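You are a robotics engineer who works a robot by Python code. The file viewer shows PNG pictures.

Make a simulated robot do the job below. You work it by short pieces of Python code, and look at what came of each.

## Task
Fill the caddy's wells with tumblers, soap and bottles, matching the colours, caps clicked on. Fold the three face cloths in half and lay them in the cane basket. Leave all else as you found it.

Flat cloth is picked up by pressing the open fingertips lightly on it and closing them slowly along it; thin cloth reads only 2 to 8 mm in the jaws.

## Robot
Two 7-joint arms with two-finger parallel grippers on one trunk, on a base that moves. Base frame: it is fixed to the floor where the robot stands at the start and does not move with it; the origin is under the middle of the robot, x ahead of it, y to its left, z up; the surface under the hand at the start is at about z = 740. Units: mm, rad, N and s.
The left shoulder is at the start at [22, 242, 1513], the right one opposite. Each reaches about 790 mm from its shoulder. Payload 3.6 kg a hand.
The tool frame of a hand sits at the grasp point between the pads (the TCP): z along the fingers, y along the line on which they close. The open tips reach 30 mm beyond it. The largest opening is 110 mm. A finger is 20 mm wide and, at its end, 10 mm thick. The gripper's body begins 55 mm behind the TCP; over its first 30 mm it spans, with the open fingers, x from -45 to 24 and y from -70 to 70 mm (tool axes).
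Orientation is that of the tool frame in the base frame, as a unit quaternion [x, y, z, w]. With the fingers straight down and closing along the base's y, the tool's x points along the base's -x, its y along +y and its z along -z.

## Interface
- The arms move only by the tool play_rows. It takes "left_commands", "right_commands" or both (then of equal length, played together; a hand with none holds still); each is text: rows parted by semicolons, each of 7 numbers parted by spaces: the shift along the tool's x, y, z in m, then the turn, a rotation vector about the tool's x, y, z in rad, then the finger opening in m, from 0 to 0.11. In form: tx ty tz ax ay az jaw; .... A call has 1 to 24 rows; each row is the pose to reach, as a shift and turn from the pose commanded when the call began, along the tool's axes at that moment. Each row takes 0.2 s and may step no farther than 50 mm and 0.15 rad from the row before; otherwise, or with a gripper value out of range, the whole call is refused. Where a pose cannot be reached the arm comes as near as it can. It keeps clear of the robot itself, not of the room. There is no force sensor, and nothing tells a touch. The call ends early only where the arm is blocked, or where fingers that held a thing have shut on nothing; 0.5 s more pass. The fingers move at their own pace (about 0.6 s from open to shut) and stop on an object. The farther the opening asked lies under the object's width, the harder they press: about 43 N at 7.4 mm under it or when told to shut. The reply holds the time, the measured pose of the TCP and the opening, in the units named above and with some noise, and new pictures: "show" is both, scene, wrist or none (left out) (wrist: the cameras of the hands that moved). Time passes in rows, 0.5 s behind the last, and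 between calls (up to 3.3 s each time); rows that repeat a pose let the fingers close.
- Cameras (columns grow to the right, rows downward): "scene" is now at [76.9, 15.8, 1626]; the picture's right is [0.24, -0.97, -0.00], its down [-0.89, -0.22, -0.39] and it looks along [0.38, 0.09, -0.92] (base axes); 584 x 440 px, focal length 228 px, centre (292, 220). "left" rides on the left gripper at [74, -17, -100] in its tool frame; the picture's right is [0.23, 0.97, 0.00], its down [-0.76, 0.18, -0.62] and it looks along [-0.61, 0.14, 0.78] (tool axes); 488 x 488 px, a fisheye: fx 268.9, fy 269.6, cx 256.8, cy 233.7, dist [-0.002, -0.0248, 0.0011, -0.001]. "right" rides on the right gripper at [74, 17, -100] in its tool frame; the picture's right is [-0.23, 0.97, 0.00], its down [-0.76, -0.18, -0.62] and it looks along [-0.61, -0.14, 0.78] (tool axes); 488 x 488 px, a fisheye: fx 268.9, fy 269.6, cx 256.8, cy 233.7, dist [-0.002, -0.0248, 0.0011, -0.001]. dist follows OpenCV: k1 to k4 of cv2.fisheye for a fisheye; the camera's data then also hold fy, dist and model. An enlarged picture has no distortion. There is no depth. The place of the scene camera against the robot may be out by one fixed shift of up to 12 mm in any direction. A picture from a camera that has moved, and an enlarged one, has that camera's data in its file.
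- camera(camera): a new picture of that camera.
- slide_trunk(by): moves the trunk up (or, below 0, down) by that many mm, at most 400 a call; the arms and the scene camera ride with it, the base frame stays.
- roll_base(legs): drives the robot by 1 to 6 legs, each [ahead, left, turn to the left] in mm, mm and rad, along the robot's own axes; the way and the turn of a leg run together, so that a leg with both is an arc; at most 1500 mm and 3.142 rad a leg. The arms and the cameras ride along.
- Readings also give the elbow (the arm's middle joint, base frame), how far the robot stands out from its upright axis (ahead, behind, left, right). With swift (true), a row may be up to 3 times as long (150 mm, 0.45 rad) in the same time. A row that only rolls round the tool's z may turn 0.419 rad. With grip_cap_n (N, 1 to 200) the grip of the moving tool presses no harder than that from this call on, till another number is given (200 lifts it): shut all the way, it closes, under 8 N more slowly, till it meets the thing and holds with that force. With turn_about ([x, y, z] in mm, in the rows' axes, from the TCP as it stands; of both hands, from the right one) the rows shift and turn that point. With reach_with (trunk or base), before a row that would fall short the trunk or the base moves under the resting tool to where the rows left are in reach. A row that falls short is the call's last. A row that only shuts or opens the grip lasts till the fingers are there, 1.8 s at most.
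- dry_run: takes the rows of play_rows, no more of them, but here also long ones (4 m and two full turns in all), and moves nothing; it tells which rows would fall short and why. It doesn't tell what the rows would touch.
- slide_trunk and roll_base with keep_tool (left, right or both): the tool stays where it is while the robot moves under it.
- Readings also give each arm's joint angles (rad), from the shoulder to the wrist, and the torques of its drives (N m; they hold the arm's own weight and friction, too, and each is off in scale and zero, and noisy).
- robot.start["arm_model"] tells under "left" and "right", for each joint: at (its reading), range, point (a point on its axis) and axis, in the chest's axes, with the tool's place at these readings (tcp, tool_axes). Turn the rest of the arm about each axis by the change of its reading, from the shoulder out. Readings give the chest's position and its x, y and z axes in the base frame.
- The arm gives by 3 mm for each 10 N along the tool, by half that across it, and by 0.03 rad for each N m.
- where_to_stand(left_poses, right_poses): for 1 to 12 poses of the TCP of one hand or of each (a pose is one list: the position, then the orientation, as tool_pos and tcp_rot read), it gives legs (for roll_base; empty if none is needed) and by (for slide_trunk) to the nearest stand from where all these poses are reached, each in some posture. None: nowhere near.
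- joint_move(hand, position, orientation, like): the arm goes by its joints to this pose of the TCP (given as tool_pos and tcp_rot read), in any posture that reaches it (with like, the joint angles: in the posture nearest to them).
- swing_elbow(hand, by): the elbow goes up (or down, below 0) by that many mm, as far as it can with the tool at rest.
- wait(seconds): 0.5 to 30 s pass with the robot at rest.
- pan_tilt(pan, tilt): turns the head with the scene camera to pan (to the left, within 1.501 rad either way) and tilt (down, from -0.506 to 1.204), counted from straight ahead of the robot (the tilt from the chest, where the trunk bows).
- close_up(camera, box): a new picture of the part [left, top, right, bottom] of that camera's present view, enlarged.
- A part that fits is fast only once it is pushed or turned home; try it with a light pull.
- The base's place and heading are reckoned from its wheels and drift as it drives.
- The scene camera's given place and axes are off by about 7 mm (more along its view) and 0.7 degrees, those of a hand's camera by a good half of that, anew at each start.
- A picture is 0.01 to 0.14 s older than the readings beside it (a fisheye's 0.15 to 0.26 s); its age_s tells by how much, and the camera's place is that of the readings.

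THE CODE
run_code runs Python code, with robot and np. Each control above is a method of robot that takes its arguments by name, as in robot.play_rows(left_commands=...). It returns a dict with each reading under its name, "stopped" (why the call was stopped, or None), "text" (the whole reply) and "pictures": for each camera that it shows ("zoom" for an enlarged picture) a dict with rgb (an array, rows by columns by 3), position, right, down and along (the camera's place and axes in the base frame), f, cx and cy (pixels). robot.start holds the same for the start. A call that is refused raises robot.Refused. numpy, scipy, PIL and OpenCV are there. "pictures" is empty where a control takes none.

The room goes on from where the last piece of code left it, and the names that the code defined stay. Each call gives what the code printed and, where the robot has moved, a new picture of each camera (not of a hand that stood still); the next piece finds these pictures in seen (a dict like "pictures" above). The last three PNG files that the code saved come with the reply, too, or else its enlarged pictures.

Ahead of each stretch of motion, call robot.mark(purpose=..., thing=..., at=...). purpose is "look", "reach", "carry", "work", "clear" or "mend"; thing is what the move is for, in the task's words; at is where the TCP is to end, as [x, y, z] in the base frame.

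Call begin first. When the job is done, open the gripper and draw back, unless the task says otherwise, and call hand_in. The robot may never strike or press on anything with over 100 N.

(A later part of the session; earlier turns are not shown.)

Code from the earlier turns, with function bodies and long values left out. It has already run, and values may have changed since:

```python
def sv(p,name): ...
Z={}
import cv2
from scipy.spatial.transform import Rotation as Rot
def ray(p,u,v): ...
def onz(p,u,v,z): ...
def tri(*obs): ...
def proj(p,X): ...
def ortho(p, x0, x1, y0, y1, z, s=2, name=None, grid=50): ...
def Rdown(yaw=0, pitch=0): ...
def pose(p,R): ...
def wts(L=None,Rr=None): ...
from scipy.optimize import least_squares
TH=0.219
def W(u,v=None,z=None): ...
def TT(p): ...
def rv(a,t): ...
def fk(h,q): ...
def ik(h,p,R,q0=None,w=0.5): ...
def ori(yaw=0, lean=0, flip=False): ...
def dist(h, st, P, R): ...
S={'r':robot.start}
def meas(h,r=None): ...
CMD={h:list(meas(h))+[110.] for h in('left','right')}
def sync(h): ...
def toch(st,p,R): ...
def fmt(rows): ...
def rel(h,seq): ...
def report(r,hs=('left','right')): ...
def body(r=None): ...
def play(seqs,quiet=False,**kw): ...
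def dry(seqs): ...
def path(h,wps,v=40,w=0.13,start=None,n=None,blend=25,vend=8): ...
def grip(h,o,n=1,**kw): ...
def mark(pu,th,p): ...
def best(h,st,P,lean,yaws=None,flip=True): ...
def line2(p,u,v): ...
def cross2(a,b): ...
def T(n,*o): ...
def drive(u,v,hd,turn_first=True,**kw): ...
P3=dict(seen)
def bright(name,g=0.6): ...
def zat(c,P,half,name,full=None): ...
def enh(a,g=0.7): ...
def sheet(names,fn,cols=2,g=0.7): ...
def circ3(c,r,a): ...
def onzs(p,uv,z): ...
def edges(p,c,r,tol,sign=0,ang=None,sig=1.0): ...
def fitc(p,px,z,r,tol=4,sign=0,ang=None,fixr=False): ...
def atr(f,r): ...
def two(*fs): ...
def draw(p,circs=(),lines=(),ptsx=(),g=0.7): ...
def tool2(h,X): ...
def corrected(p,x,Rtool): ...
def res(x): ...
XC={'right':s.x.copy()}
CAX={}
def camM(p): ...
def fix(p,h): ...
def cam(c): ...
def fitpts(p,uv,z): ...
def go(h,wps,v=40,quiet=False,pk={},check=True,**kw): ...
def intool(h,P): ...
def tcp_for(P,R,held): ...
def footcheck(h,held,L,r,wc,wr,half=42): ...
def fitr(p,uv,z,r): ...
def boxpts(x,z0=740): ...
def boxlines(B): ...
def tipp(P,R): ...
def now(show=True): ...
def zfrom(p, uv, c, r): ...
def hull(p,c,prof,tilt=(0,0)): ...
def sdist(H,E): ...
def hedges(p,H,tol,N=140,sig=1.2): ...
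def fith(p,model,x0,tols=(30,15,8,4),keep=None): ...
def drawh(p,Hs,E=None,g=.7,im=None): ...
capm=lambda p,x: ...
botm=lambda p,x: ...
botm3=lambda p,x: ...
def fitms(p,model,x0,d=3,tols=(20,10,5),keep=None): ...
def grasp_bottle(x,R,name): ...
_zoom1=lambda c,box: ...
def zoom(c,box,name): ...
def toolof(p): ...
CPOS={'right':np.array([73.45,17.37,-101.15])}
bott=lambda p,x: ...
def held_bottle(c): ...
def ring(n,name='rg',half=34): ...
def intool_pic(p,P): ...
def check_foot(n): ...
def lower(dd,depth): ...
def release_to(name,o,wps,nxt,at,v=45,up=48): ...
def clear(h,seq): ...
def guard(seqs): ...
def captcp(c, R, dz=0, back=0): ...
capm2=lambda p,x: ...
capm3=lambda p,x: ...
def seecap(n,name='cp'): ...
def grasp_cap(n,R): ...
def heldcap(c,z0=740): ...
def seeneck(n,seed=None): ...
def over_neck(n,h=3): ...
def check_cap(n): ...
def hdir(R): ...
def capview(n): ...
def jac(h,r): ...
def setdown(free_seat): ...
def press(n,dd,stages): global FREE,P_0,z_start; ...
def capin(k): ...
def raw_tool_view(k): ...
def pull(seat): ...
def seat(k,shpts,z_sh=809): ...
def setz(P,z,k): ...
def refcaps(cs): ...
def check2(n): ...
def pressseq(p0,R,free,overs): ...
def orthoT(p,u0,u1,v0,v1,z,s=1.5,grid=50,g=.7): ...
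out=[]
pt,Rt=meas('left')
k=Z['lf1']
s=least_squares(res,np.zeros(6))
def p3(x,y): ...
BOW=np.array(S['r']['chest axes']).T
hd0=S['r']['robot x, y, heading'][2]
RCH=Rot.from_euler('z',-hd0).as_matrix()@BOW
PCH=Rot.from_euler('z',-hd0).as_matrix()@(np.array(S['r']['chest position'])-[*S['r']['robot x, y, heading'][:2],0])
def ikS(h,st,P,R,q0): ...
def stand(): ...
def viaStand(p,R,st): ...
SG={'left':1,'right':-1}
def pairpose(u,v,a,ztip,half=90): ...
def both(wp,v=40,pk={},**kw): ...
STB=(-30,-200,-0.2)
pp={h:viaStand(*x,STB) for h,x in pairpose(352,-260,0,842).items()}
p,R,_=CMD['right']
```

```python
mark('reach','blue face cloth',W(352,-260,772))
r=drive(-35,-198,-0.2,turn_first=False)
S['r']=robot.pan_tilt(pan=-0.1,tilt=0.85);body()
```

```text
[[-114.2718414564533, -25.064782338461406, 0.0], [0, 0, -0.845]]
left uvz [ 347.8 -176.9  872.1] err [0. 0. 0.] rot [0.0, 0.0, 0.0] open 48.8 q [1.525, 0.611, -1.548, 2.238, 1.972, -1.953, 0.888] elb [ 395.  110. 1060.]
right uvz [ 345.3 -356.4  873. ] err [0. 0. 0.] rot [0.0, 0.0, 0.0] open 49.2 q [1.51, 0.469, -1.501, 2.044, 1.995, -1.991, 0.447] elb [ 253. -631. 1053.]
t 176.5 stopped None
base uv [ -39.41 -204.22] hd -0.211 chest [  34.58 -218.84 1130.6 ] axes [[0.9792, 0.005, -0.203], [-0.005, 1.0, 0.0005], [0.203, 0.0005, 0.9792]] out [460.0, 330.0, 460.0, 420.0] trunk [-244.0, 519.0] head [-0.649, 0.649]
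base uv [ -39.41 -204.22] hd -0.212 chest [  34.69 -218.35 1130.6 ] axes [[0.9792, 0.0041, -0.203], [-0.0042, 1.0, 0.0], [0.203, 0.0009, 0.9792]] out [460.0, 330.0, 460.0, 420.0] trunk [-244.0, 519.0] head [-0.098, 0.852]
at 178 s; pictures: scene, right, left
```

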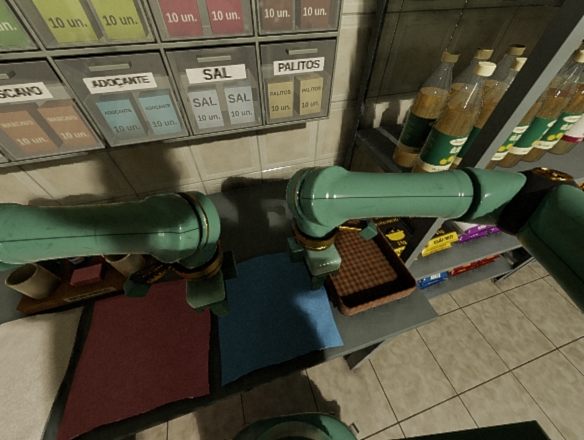

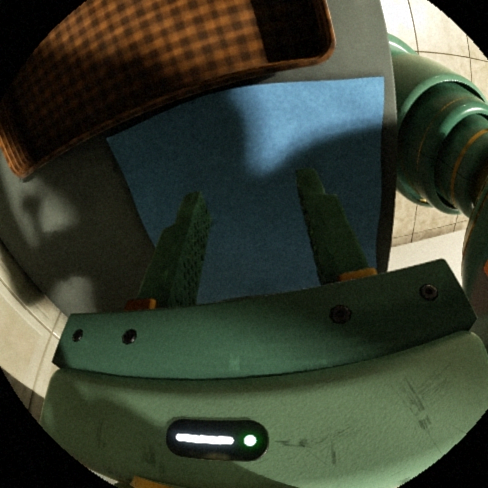

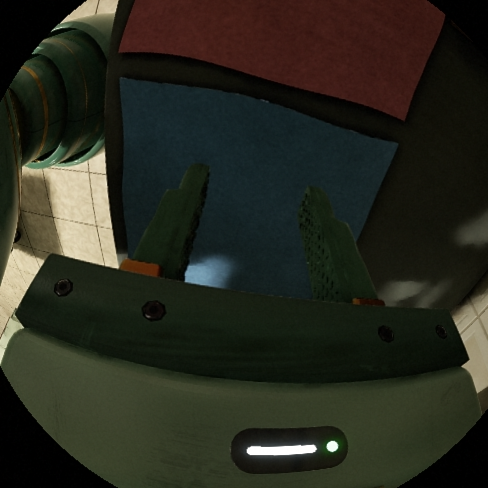

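```python
def camavg(c,n=3):
    ps=[cam(c) for i in range(n)];p=dict(ps[-1]);p['rgb']=np.mean([q['rgb'] for q in ps],0).round().astype(np.uint8)
    for k in('position','right','down','along'): p[k]=np.mean([q[k] for q in ps],0)
    return p
L=camavg('left');Rr=camavg('right');Sc=camavg('scene')
sheet([orthoT(L,190,520,-430,-100,742,2,g=.5),orthoT(Rr,190,520,-430,-100,742,2,g=.5),orthoT(Sc,190,520,-430,-100,742,2,g=.5)],'sh1',3)
sheet([orthoT(Rr,240,620,-630,-350,787,2,g=.5),orthoT(Sc,240,620,-630,-350,787,2,g=.5)],'sh2',2)
```

```text
at 178 s; pictures: sh1.png, sh2.png
```

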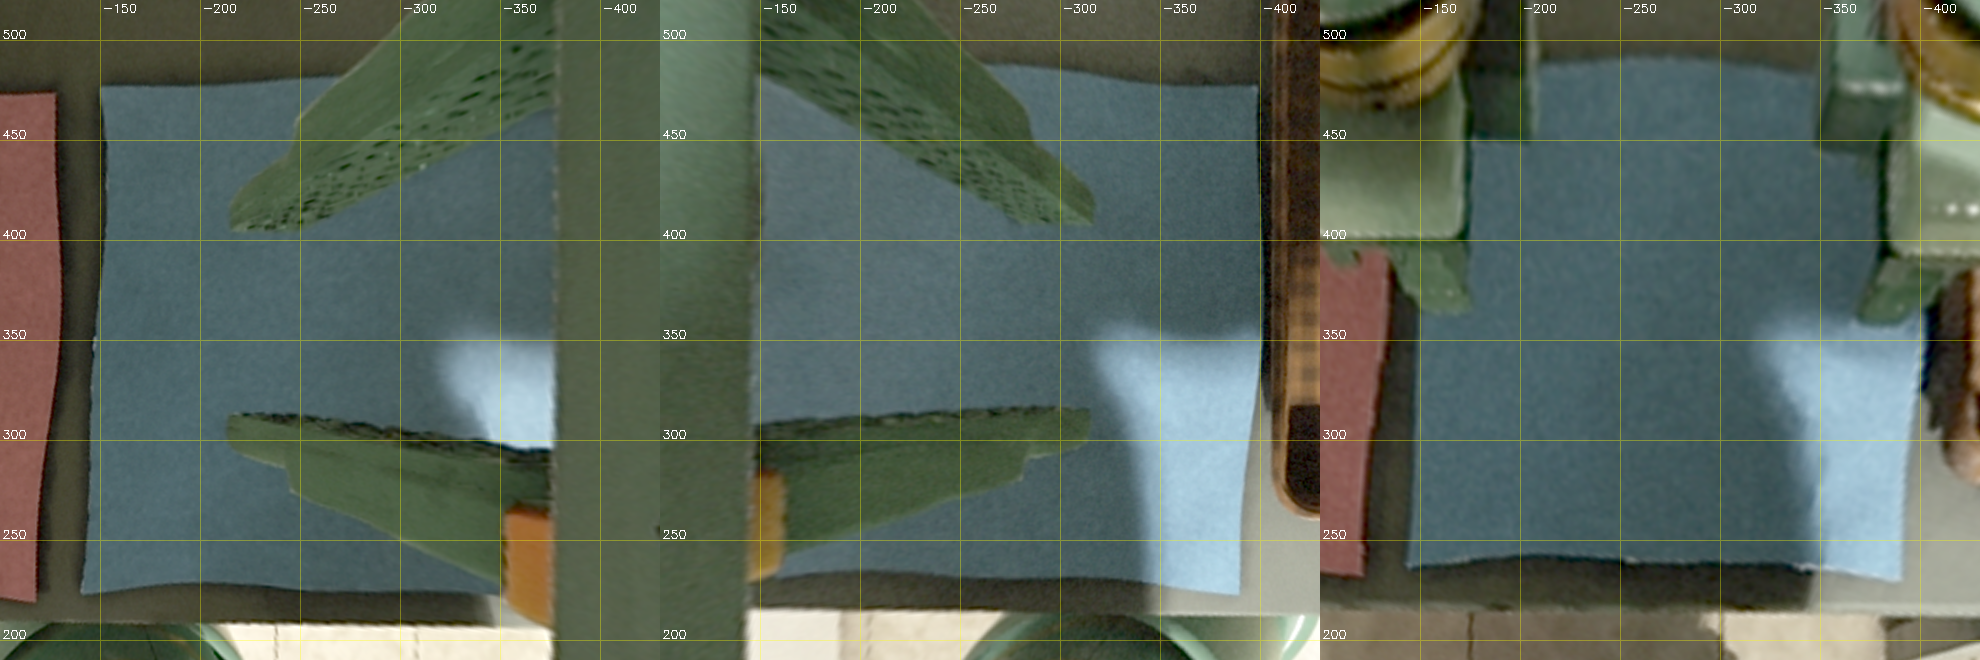

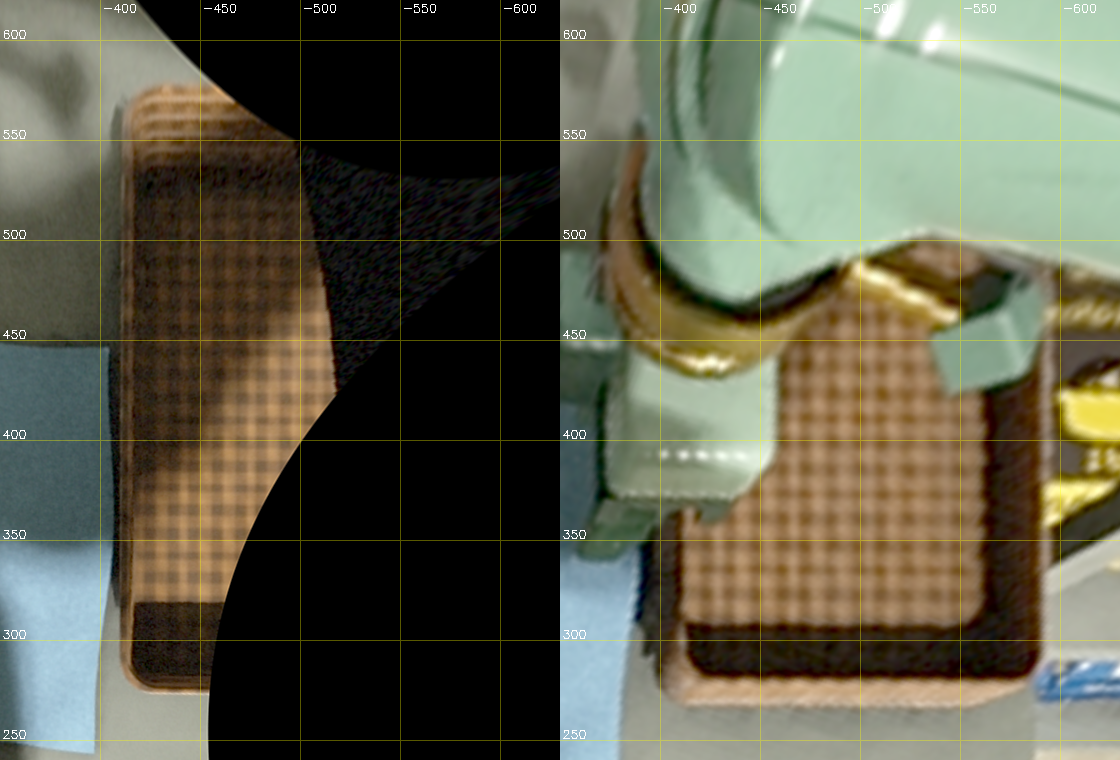

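```python
def touch_down(uL,uR,vL,vR,zL,zR,name):
    a=np.arctan2(uR-uL,vL-vR)
    T_={'left':W(uL,vL,zL+30),'right':W(uR,vR,zR+30)};Rs={h:ori(a-sg*np.pi/2,0) for h,sg in SG.items()}
    mark('reach',name,(T_['left']+T_['right'])/2)
    both({h:[(T_[h]+[0,0,22],Rs[h],50),(T_[h]+[0,0,7],Rs[h],50,10),(T_[h],Rs[h],50,4)] for h in SG},v=32,pk=dict(blend=8))
    for h in SG: print(h,S['r'][h+'_joint torques'])
for h in SG: print(h,S['r'][h+'_joint torques'])
touch_down(351.3,348.7,-183.5,-363.5,740,740,'blue face cloth')
```

```text
left [13.08, 0.63, 5.86, 1.57, 0.01, -0.23, -0.01]
right [14.34, -0.76, 7.64, 1.5, 0.3, -0.04, 0.1]
left uvz [ 351.5 -182.9  775.1] err [0.2 0.6 5.1] rot [-0.006, 0.001, 0.001] open 48.8 q [1.276, 0.579, -1.595, 2.079, 1.637, -1.831, 0.726] elb [373. 106. 994.]
right uvz [ 348.4 -364.   774.2] err [-0.3 -0.5  4.2] rot [0.001, -0.004, -0.0] open 49.2 q [1.267, 0.471, -1.532, 1.911, 1.669, -1.861, 0.26] elb [ 226. -626.  987.]
t 179.4 stopped None
left [8.49, 0.21, 2.44, 0.56, -0.43, 0.04, -0.1]
right [8.92, -0.98, 4.11, 1.55, 0.44, 0.46, 0.04]
at 179 s; pictures: scene, right, left
```

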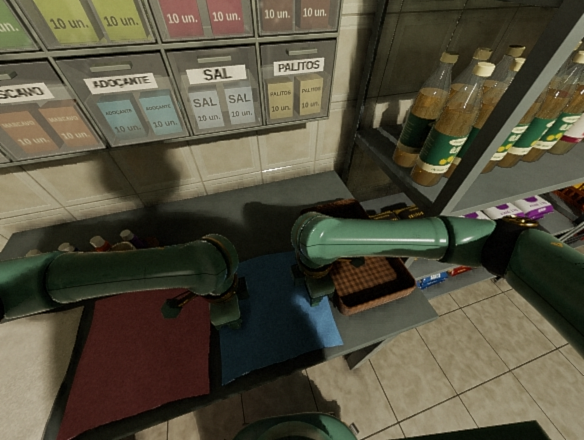

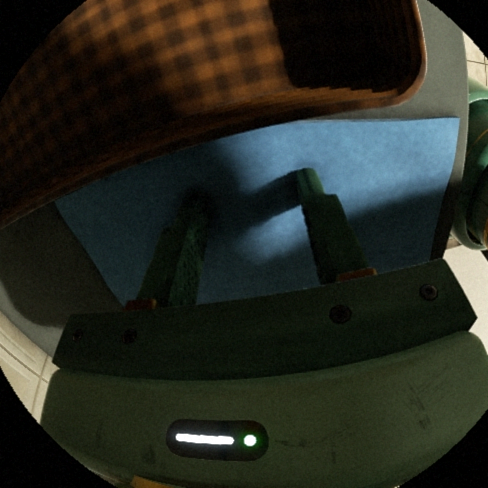

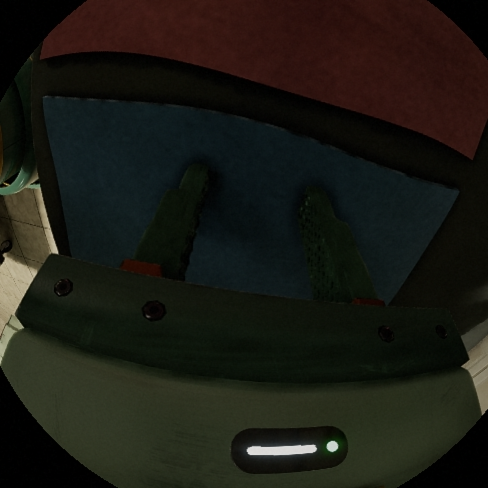

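```python
def pinch(name,press=2.6):
    ss={}
    for h in SG:
        p,R,_=CMD[h];e=(meas(h)[0]-p)[2];p=p+[0,0,max(e-press-.3,0)]
        ss[h]=[(p,R,o) for o in(50,45,40,35,30,25,20,15,10,5,0,0)]
    mark('work',name,(ss['left'][0][0]+ss['right'][0][0])/2)
    return play(ss,grip_cap_n=200)
pinch('blue face cloth');
```

```text
left uvz [ 351.4 -183.6  775.3] err [ 0.1 -0.1  3.1] rot [0.002, 0.001, -0.005] open 5.9 q [1.283, 0.572, -1.599, 2.075, 1.648, -1.838, 0.73] elb [375. 103. 995.]
right uvz [ 348.7 -363.   774.4] err [-0.   0.5  3.1] rot [-0.0, -0.003, 0.001] open 4.3 q [1.272, 0.468, -1.534, 1.908, 1.676, -1.864, 0.26] elb [ 228. -625.  987.]
t 188.0 stopped None
at 188 s; pictures: scene, right, left
```

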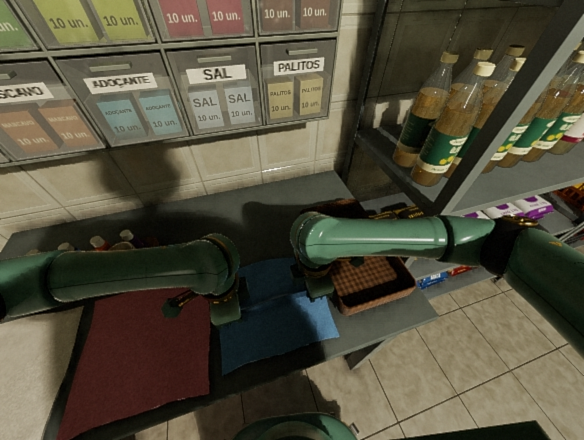

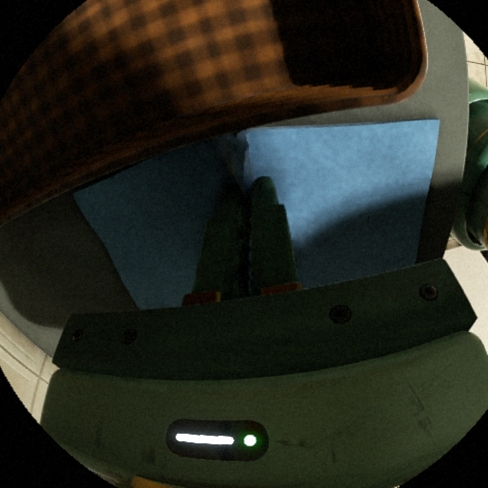

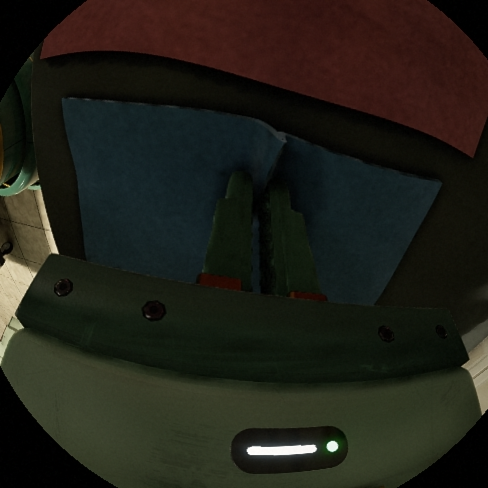

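```python
L=camavg('left');Rr=camavg('right');Sc=camavg('scene')
sheet([orthoT(L,190,520,-430,-100,743,2,g=.5),orthoT(Rr,190,520,-430,-100,743,2,g=.5),orthoT(Sc,190,520,-430,-100,743,2,g=.5)],'sh1',3)
zat('left',tool2('left',(0,0,20)),45,'pl');zat('right',tool2('right',(0,0,20)),45,'pr');sheet(['pl','pr'],'sh2',g=.5)
```

```text
at 188 s; pictures: sh1.png, sh2.png
```

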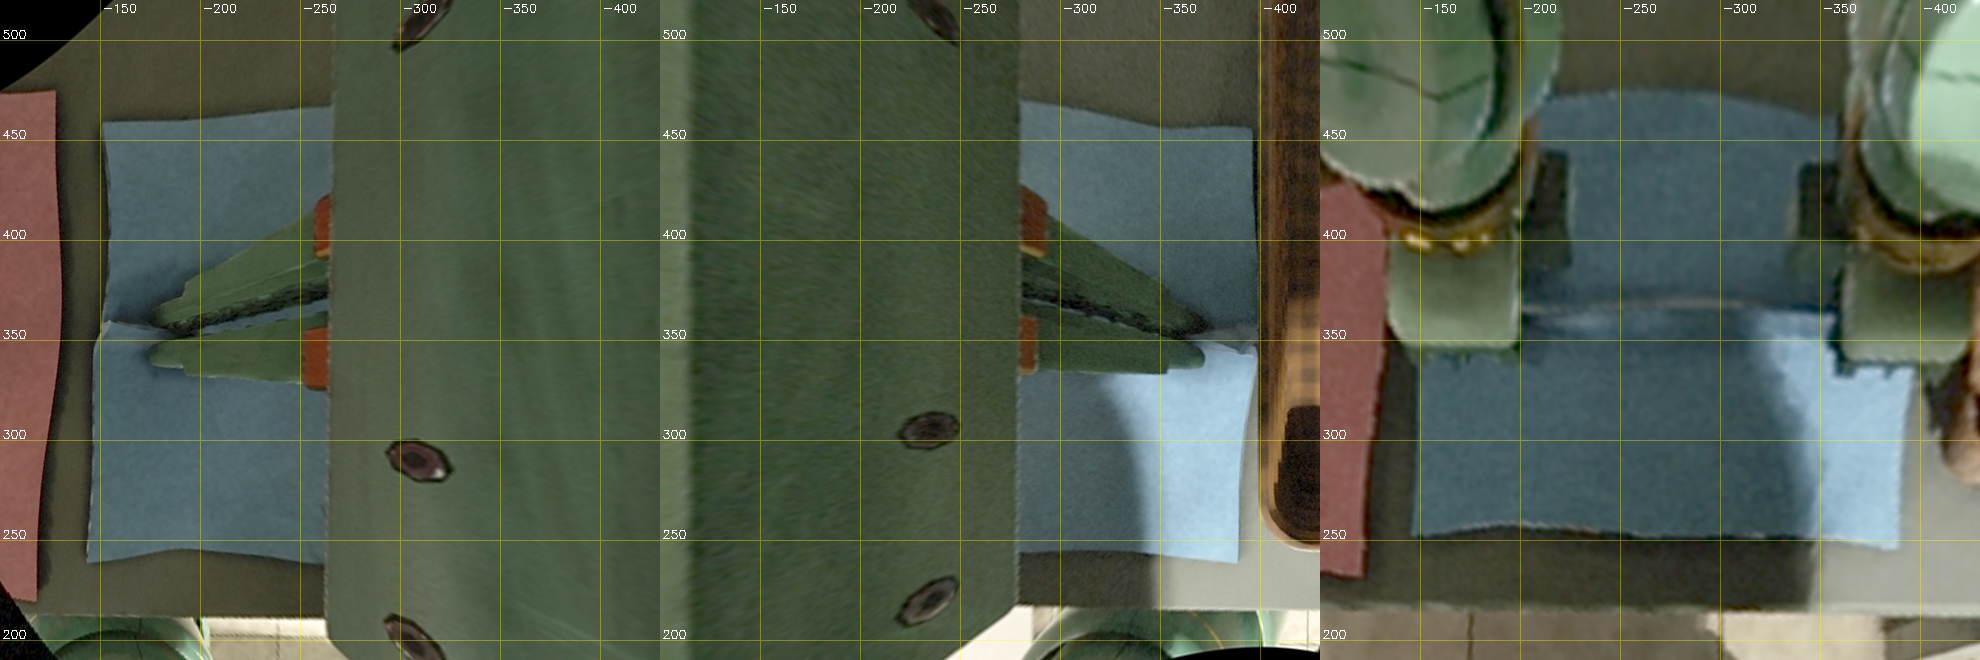

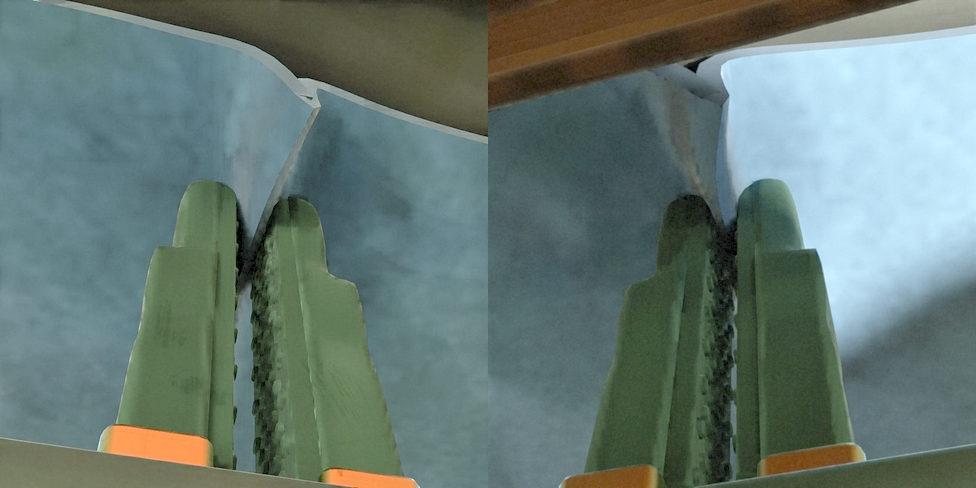

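```python
def lift(name,ztip=912,du=0,dv=0):
    wp={}
    for h,sg in SG.items():
        p,R,_=CMD[h];q=TT(p)
        wp[h]=[(W(q[0],q[1],q[2]+25),R,0,13),(W(q[0],q[1],q[2]+115),R,0,22),(W(q[0]+du,q[1]+dv,ztip+30),R,0,24)]
    mark('work',name,(wp['left'][-1][0]+wp['right'][-1][0])/2)
    both(wp,v=22,pk=dict(blend=6))
lift('blue face cloth',dv=15)
```

```text
left uvz [ 350.9 -168.9  942. ] err [-0.4 -0.4  0. ] rot [0.002, 0.001, -0.005] open 5.6 q [1.735, 0.639, -1.51, 2.272, 2.224, -1.984, 0.911] elb [ 401.  116. 1118.]
right uvz [ 349.1 -347.8  941.8] err [ 0.4  0.7 -0.2] rot [0.003, -0.0, 0.001] open 4.3 q [1.696, 0.438, -1.471, 2.042, 2.22, -2.039, 0.508] elb [ 267. -625. 1107.]
t 190.5 stopped None
at 191 s; pictures: scene, right, left
```

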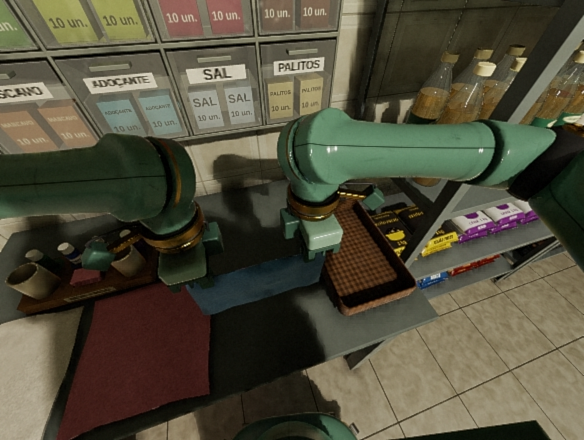

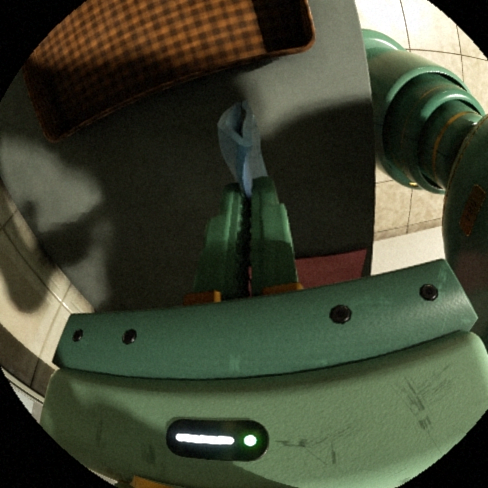

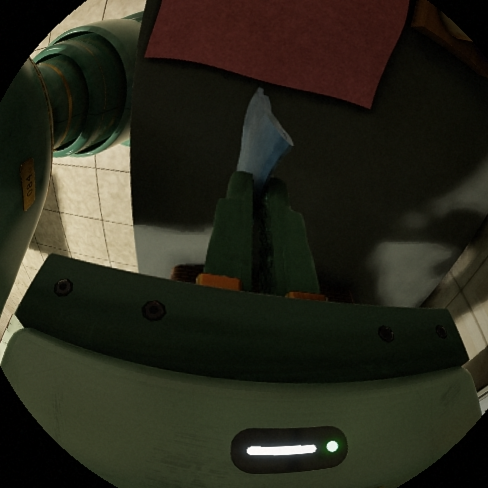

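```python
zoom('scene',[160,225,345,335],'hs');zoom('left',[200,70,330,200],'hl');zoom('right',[180,80,310,210],'hr');sheet(['hs','hl','hr'],'sh1',3,g=.5)
def simpair(st,keys):
    for h,sg in SG.items():
        q=np.array(S['r'][h+'_joint angles'])
        for u,v,a,z in keys:
            p,R=pairpose(u,v,a,z)[h];q,e,el=ikS(h,st,TT(p),R,q);print(h,TT(p).round(0),q,e,el)
for st in((0,-250,-.6),(10,-270,-.6)):
    print(st);simpair(st,[(380,-370,-.8,912),(426,-380,-1.571,880),(426,-470,-1.571,815),(426,-548,-1.571,760),(426,-555,-1.571,830)])
```

```text
(0, -250, -0.6)
left [ 445. -307.  942.] [ 1.61  0.93 -1.37  2.25  2.25 -2.08  0.25] 0.0 [ 513.  -28. 1099.]
left [ 516. -380.  910.] [ 1.43  0.69 -1.2   1.82  2.13 -2.21 -0.7 ] 0.0 [ 513.  -95. 1049.]
left [ 516. -470.  845.] [ 1.34  0.39 -1.21  1.45  1.86 -2.09 -0.86] 0.0 [ 490. -183. 1011.]
left [ 516. -548.  790.] [ 1.34  0.08 -1.25  0.95  1.65 -1.86 -1.14] 0.0 [ 445. -268. 1004.]
left [ 516. -555.  860.] [ 1.46  0.09 -1.24  1.02  1.82 -2.03 -1.  ] 0.0 [ 458. -272. 1039.]
right [ 315. -433.  942.] [ 1.8   0.14 -1.58  1.95  2.2  -1.9   1.04] 0.0 [ 185. -691. 1134.]
right [ 336. -380.  910.] [ 1.84 -0.05 -1.71  1.8   2.12 -1.69  1.76] 0.0 [ 217. -640. 1145.]
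right [ 336. -470.  845.] [ 1.69  0.19 -1.78  1.84  1.92 -1.64  1.56] 0.0 [ 175. -702. 1095.]
right [ 336. -548.  790.] [ 1.57  0.36 -1.8   1.76  1.78 -1.57  1.31] 0.0 [ 132. -737. 1060.]
right [ 336. -555.  860.] [ 1.73  0.4  -1.76  1.84  1.97 -1.65  1.35] 0.0 [ 128. -748. 1108.]
(10, -270, -0.6)
left [ 445. -307.  942.] [ 1.61  0.99 -1.37  2.33  2.25 -2.07  0.26] 0.0 [ 518.  -29. 1102.]
left [ 516. -380.  910.] [ 1.42  0.76 -1.21  1.92  2.14 -2.19 -0.68] 0.0 [ 523.  -95. 1052.]
left [ 516. -470.  845.] [ 1.33  0.46 -1.23  1.57  1.89 -2.09 -0.81] 0.0 [ 505. -182. 1011.]
left [ 516. -548.  790.] [ 1.31  0.16 -1.26  1.12  1.67 -1.91 -1.04] 0.0 [ 467. -263.  995.]
left [ 516. -555.  860.] [ 1.44  0.18 -1.26  1.19  1.86 -2.05 -0.91] 0.0 [ 481. -268. 1033.]
right [ 315. -433.  942.] [ 1.81  0.1  -1.58  1.98  2.2  -1.88  1.1 ] 0.0 [ 204. -700. 1138.]
right [ 336. -380.  910.] [ 1.86 -0.1  -1.72  1.82  2.12 -1.67  1.81] 0.0 [ 233. -646. 1149.]
right [ 336. -470.  845.] [ 1.71  0.15 -1.8   1.87  1.92 -1.62  1.63] 0.0 [ 193. -713. 1099.]
right [ 336. -548.  790.] [ 1.59  0.33 -1.83  1.81  1.77 -1.55  1.39] 0.0 [ 149. -752. 1064.]
right [ 336. -555.  860.] [ 1.75  0.37 -1.79  1.89  1.96 -1.63  1.42] 0.0 [ 145. -763. 1113.]
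at 192 s; pictures: sh1.png
```

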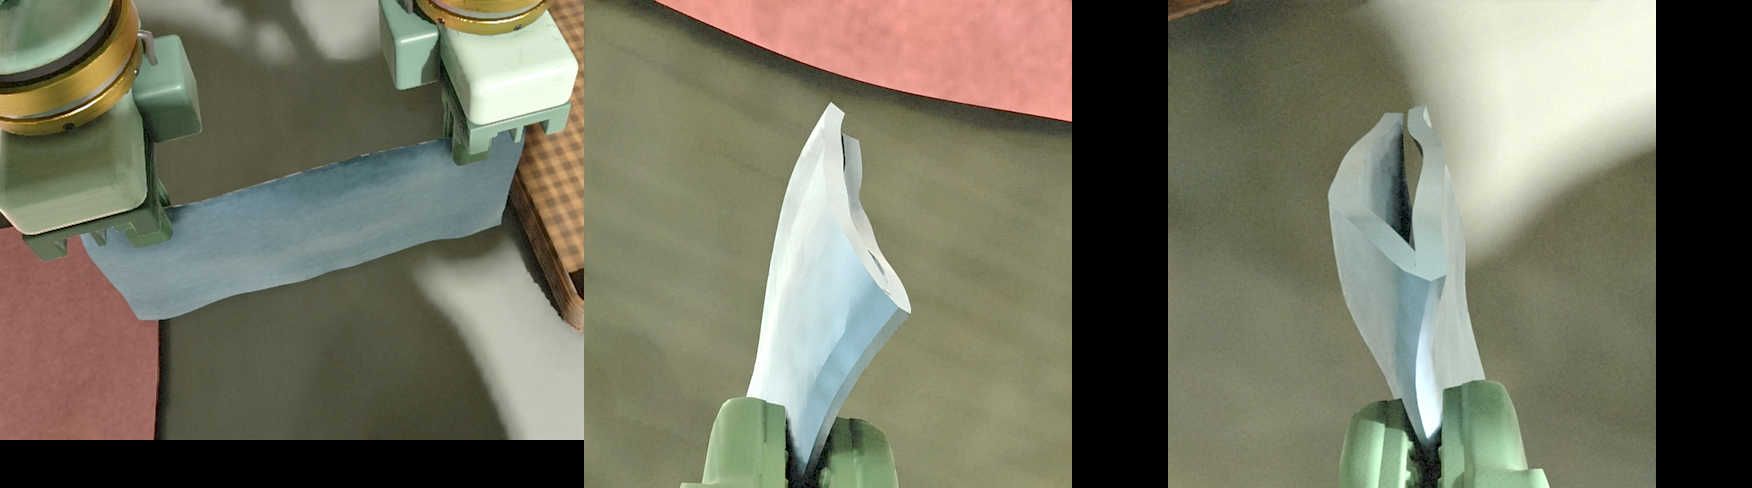

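```python
def arc(u,v,hd):
    s0=stand();d=np.array([u,v])-s0[:2];c,s=np.cos(s0[2]),np.sin(s0[2]);d=np.array([c*d[0]+s*d[1],-s*d[0]+c*d[1]]);th=hd-s0[2]
    M=np.array([[np.sin(th),-(1-np.cos(th))],[1-np.cos(th),np.sin(th)]])/th if abs(th)>1e-3 else np.eye(2)
    ab=np.linalg.solve(M,d);old={h:meas(h) for h in SG}
    r=robot.roll_base(legs=[[float(ab[0]),float(ab[1]),float(th)]]);S['r']=r
    print('leg',ab,th,'direct',d)
    for h in SG: sync(h)
    report(r);print('stand',stand());return r
STP=(15,-250,-0.5)
mark('carry','blue face cloth',W(426,-548,790))
r=arc(*STP)
```

```text
leg [ 67.17 -23.93] -0.28800000000000003 direct [ 62.82 -33.21]
left uvz [ 400.4 -326.2  941.7] err [0. 0. 0.] rot [0.0, 0.0, 0.0] open 5.6 q [1.733, 0.639, -1.51, 2.269, 2.224, -1.984, 0.909] elb [ 528.  -67. 1118.]
right uvz [ 346.5 -497.9  941.9] err [0. 0. 0.] rot [0.0, 0.0, 0.0] open 4.3 q [1.698, 0.44, -1.473, 2.044, 2.22, -2.037, 0.511] elb [ 189. -740. 1108.]
t 194.0 stopped None
stand [  18.41 -247.31   -0.49]
at 194 s; pictures: scene, right, left
```

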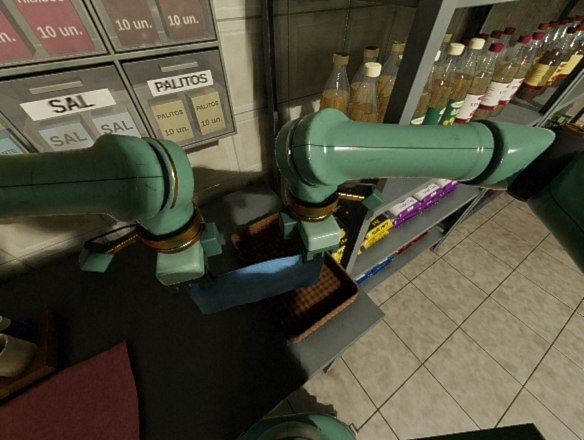

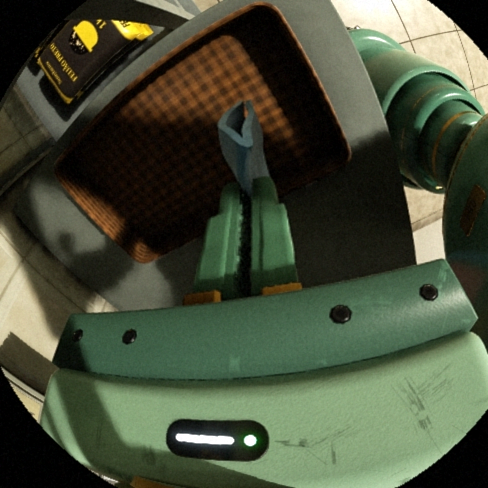

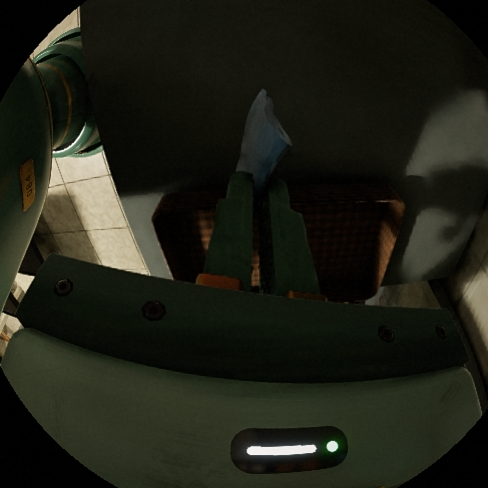

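```python
L=camavg('left');Rr=camavg('right');Sc=camavg('scene')
sheet([orthoT(Rr,240,620,-650,-350,787,2,g=.5),orthoT(L,240,620,-650,-350,787,2,g=.5),orthoT(Sc,240,620,-650,-350,787,2,g=.5)],'sh2',3)
```

```text
at 196 s; pictures: sh2.png
```

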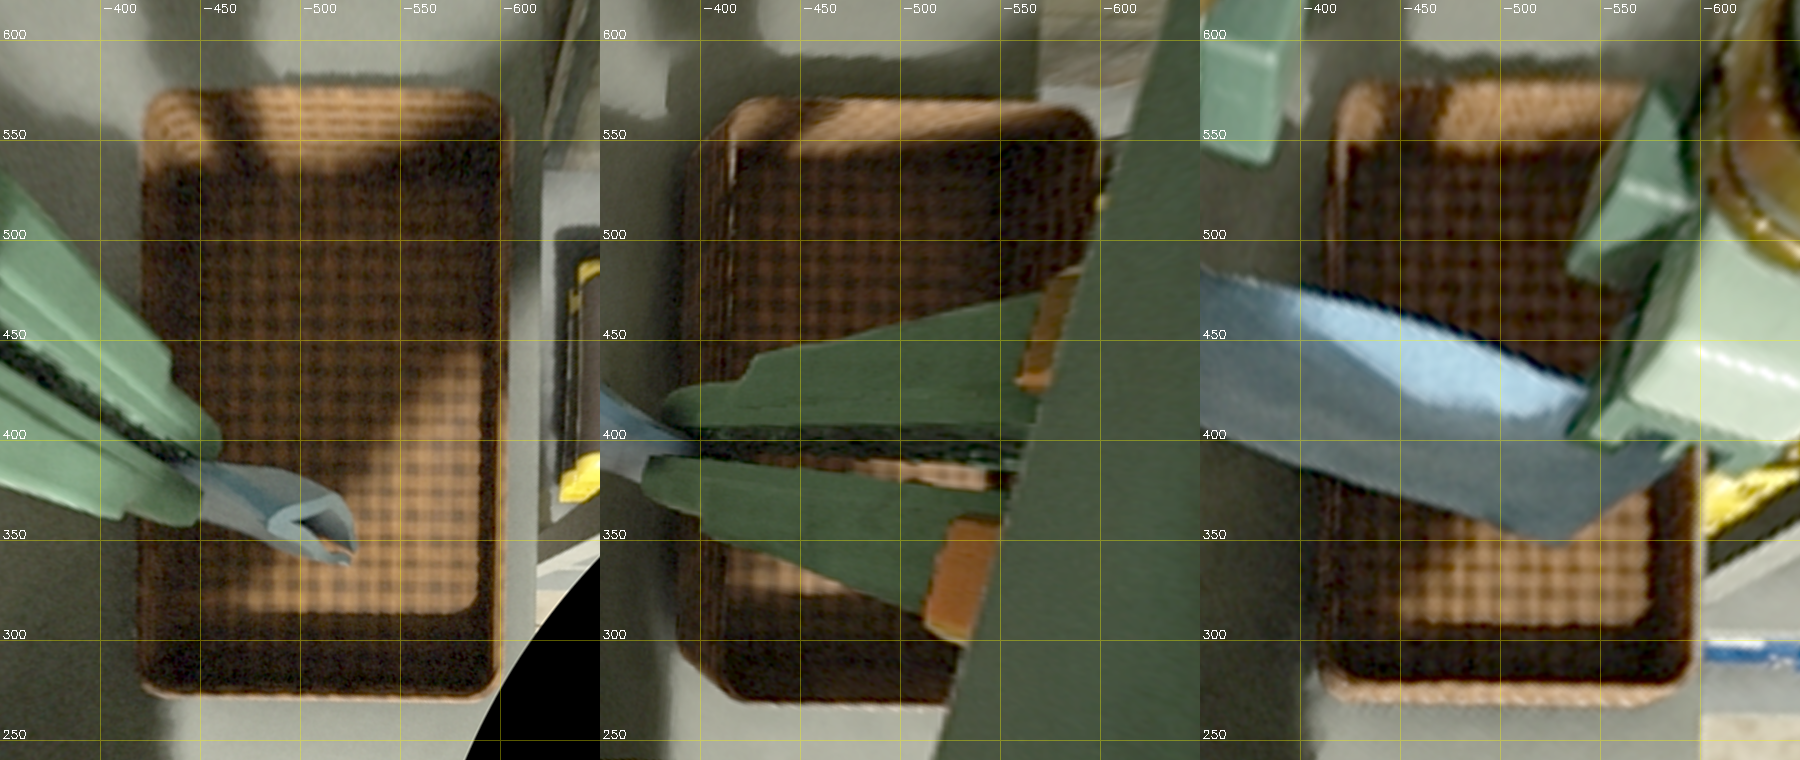

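```python
def pairnow():
    l,r_=TT(CMD['left'][0]),TT(CMD['right'][0]);c=(l+r_)/2
    return np.array([c[0],c[1],np.arctan2(r_[0]-l[0],l[1]-r_[1]),c[2]-30]),np.linalg.norm((l-r_)[:2])/2
def pairseq(keys,o=0,blend=0.6):
    """keys: (u,v,a,ztip,speed[,opening]); the hands keep their distance"""
    k0,half=pairnow();K=np.array([list(k0)+[CMD['left'][2]]]+[list(k[:4])+[k[5] if len(k)>5 else o] for k in keys]);ts=[0]
    for i,k in enumerate(keys):
        d=K[i+1]-K[i];ts.append(ts[-1]+max(np.linalg.norm(d[[0,1,3]])/k[4],abs(d[2])/.125,.5))
    ts=np.array(ts);Tt=ts[-1];N=int(np.ceil(Tt+1.2));g=np.linspace(0,N,N*20+1);sp=np.minimum(1,np.minimum(g/1.2+.02,(N-g)/1.2+.02));cs=np.r_[0,np.cumsum((sp[1:]+sp[:-1])/2)];cs=cs/cs[-1]*Tt
    at=lambda t:np.array([np.interp(t,ts,K[:,j]) for j in range(5)]);ss={h:[] for h in SG}
    pp0=pairpose(*k0,half);off={h:(CMD[h][0]-pp0[h][0],Rot.from_matrix(pp0[h][1].T@CMD[h][1]).as_rotvec()) for h in SG}
    for i in range(1,N+1):
        t=min(cs[i*20],Tt);hw=min(blend,t,Tt-t);x=np.mean([at(t+s*hw) for s in(-1,-.5,0,.5,1)],0);pp=pairpose(*x[:4],half);f=max(0,1-i/4)
        for h in SG: ss[h].append((pp[h][0]+off[h][0]*f,pp[h][1]@Rot.from_rotvec(off[h][1]*f).as_matrix(),float(x[4])))
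    return ss
def laykeys(bu,bv,ba,zend):
    a=-np.pi/2+ba
    return [(bu-8,bv+122,a+.12,915,30),(bu,bv+116,a,878,22),(bu,bv+68,a,847,20),(bu,bv+24,a,max(817,zend+50),18),(bu,bv-11,a,zend+27,15),(bu,bv-42,a,zend,12)]
ss=pairseq(laykeys(422,-508,-.012,761));print(len(ss['left']),pairnow());guard(ss)
k=len(ss['left'])
mark('carry','blue face cloth',W(422,-550,791))
play(ss);
```

```text
25 (array([ 373.46, -412.03,   -0.3 ,  911.8 ]), np.float64(89.9758023026191))
clearance [ 52. 179.  16.]
clearance [239. 366.  23.]
left uvz [ 511.9 -550.7  791.6] err [-0.1  0.4  0.6] rot [0.004, 0.004, 0.003] open 5.6 q [1.302, -0.141, -1.134, 0.803, 1.517, -1.918, -1.192] elb [ 424. -276. 1000.]
right uvz [ 332.4 -548.3  791.3] err [0.4 0.6 0.3] rot [-0.0, -0.002, 0.001] open 4.3 q [1.578, 0.559, -1.834, 1.969, 1.719, -1.553, 1.44] elb [ 154. -760. 1066.]
t 201.9 stopped None
at 202 s; pictures: scene, right, left
```

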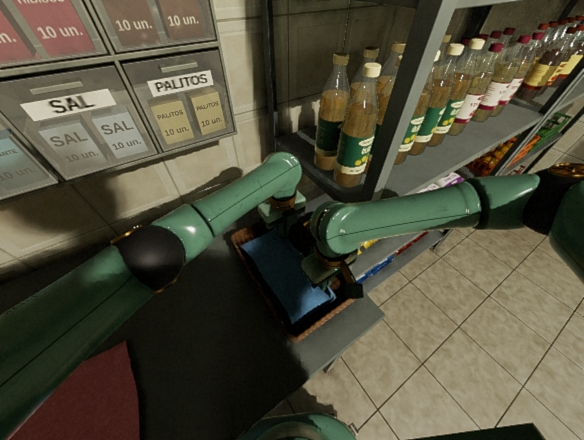

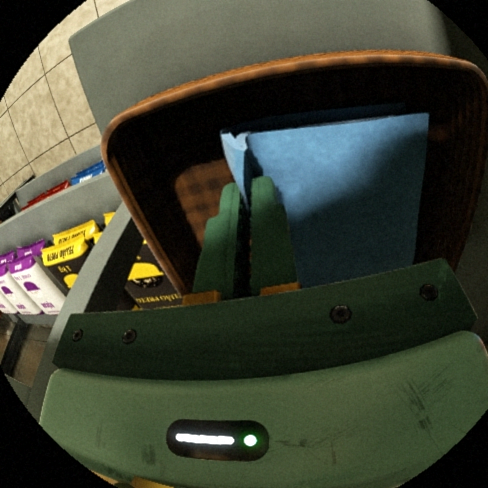

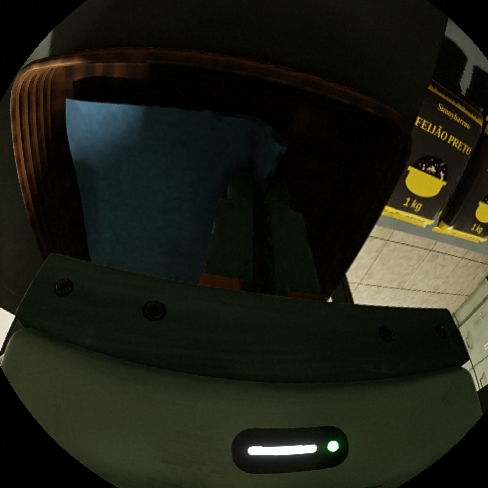

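```python
zoom('right',[200,80,460,300],'br');zoom('left',[40,70,310,290],'bl');zoom('scene',[220,200,370,350],'bs')
sheet(['br','bl','bs'],'sh1',3,g=.45)
sheet([orthoT(Z['br'],260,590,-610,-410,751,2.5,g=.45),orthoT(Z['bl'],260,590,-610,-410,751,2.5,g=.45),orthoT(Z['bs'],260,590,-610,-410,751,2.5,g=.45)],'sh2',3)
```

```text
at 202 s; pictures: sh1.png, sh2.png
```

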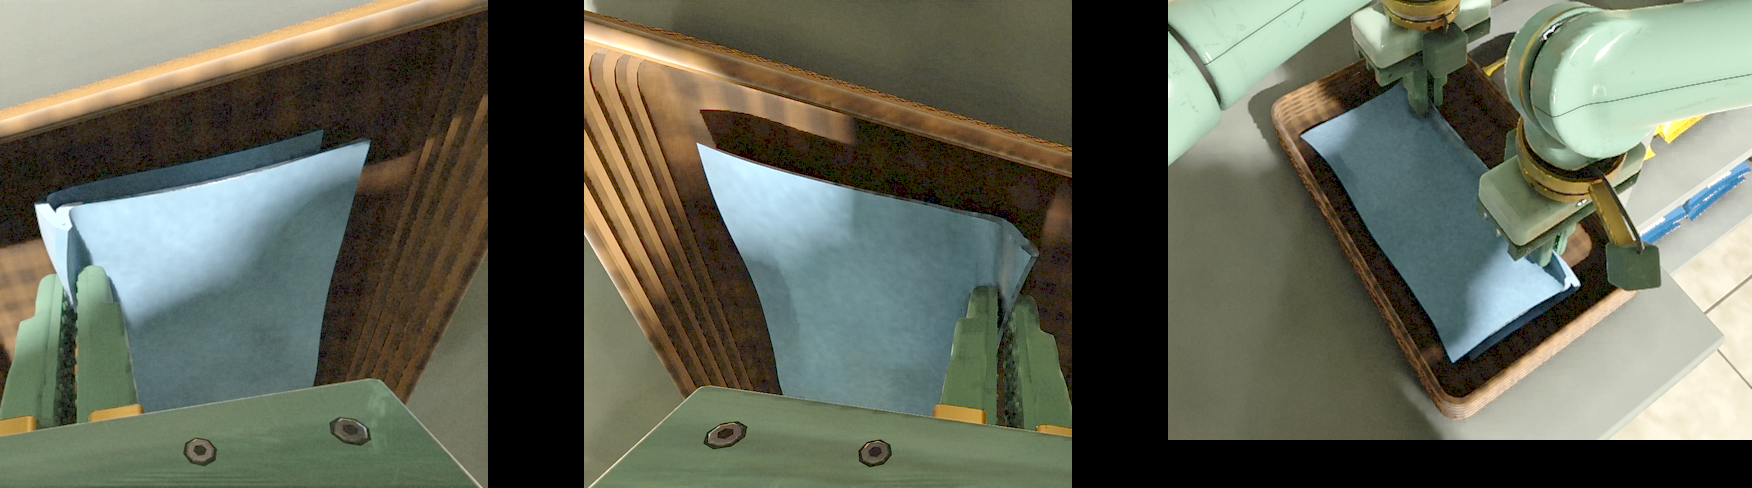

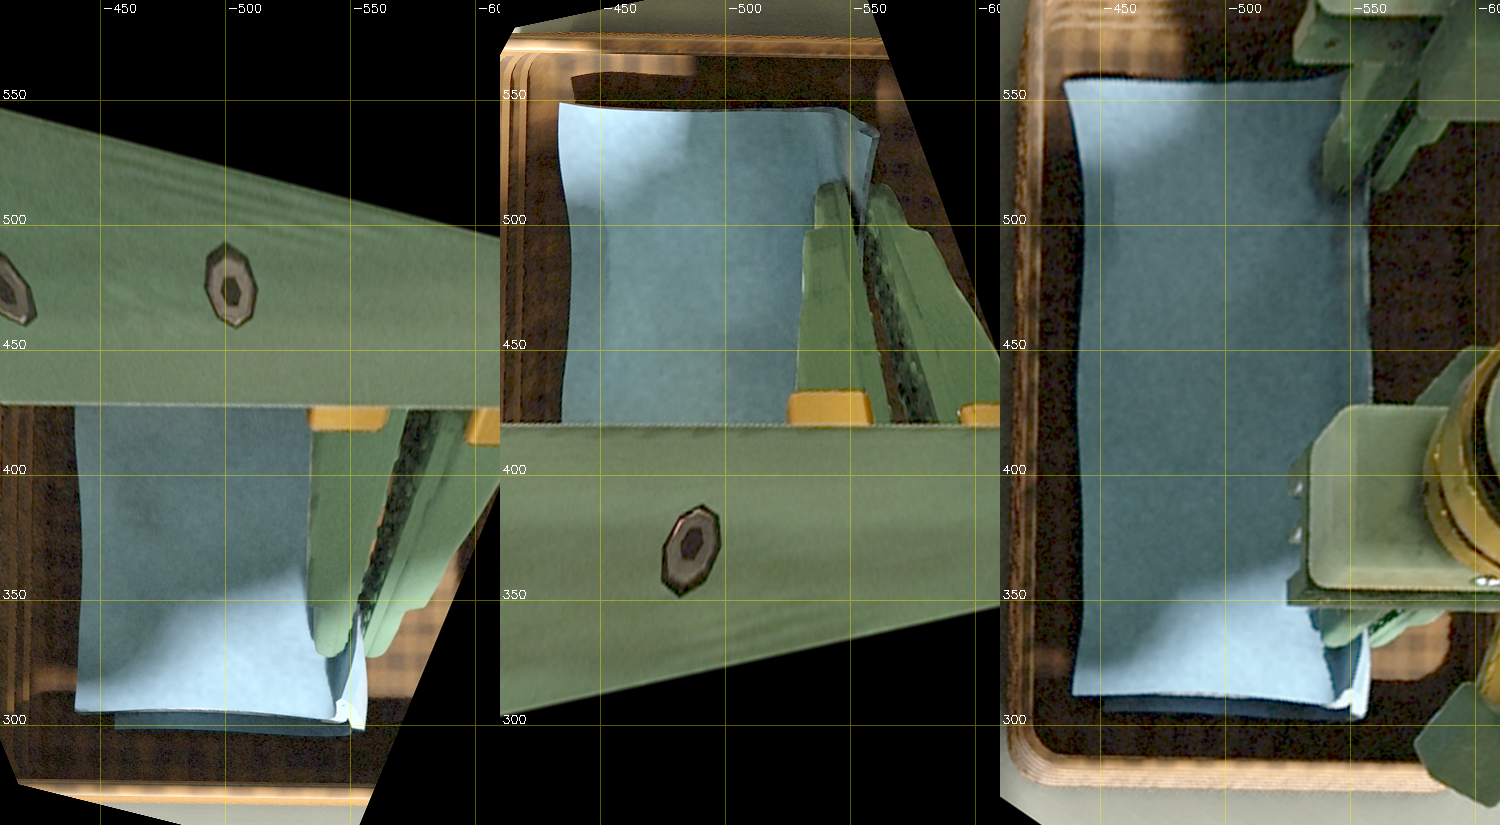

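```python
def letgo(name,ztip=838):
    k0,half=pairnow();u,v,a,z=k0
    mark('clear',name,W(u,v+10,ztip+30))
    s0={h:[(CMD[h][0],CMD[h][1],20)] for h in SG};play(s0,quiet=True)
    ss=pairseq([(u,v-9,a,z+8,7),(u,v-14,a,z+24,12),(u,v+10,a,ztip,28)],o=22);guard(ss);play(ss)
letgo('blue face cloth')
```

```text
Traceback (most recent call last):
  File "code138", line 6, in <module>
    letgo('blue face cloth')
    ~~~~~^^^^^^^^^^^^^^^^^^^
  File "code138", line 5, in letgo
    ss=pairseq([(u,v-9,a,z+8,7),(u,v-14,a,z+24,12),(u,v+10,a,ztip,28)],o=22);guard(ss);play(ss)
                                                                             ~~~~~^^^^
  File "code74", line 14, in guard
    if m.min()<8: raise RuntimeError('clearance %s %s'%(h,m))
                  ^^^^^^^^^^^^^^^^^^^^^^^^^^^^^^^^^^^^^^^^^^^
RuntimeError: clearance left [ 57. 179.   5.]
at 207 s; pictures: scene, right, left
```

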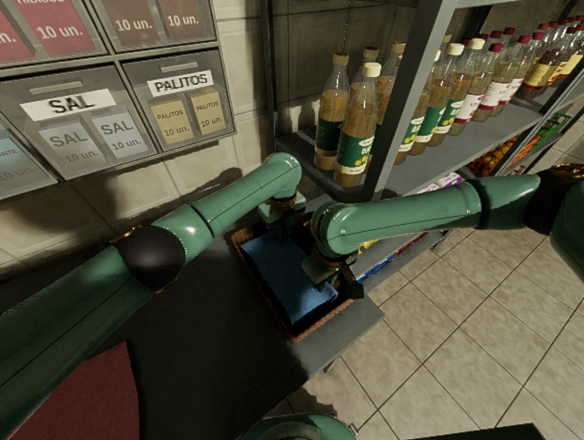

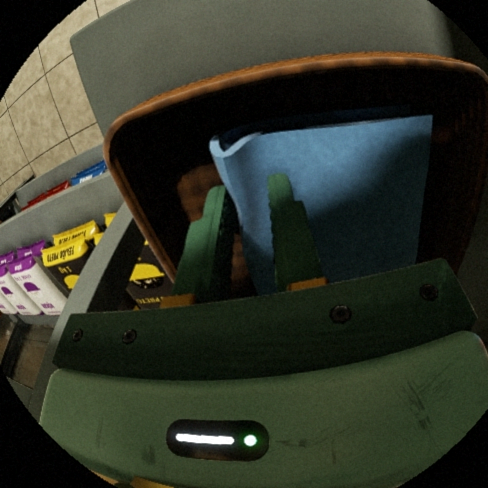

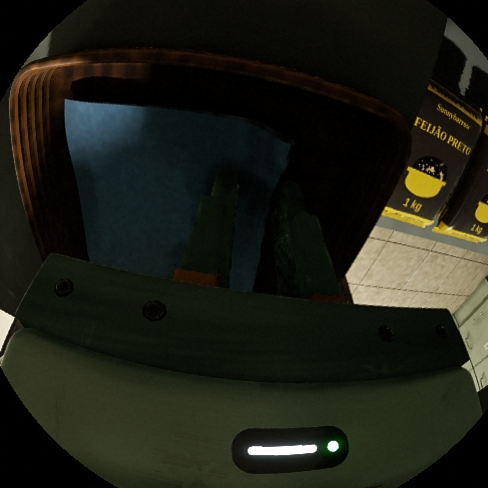

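```python
def basketview(z=751,u0=260,u1=590,v0=-610,v1=-410):
    c=((u0+u1)/2,(v0+v1)/2,z)
    zat('right',(c[0]-75,c[1],z),105,'br');zat('left',(c[0]+75,c[1],z),105,'bl');zat('scene',c,150,'bs')
    sheet(['br','bl','bs'],'sh1',3,g=.45)
    sheet([orthoT(Z[n],u0,u1,v0,v1,z,2.5,g=.45) for n in('br','bl','bs')],'sh2',3)
basketview()
```

```text
at 207 s; pictures: sh1.png, sh2.png
```

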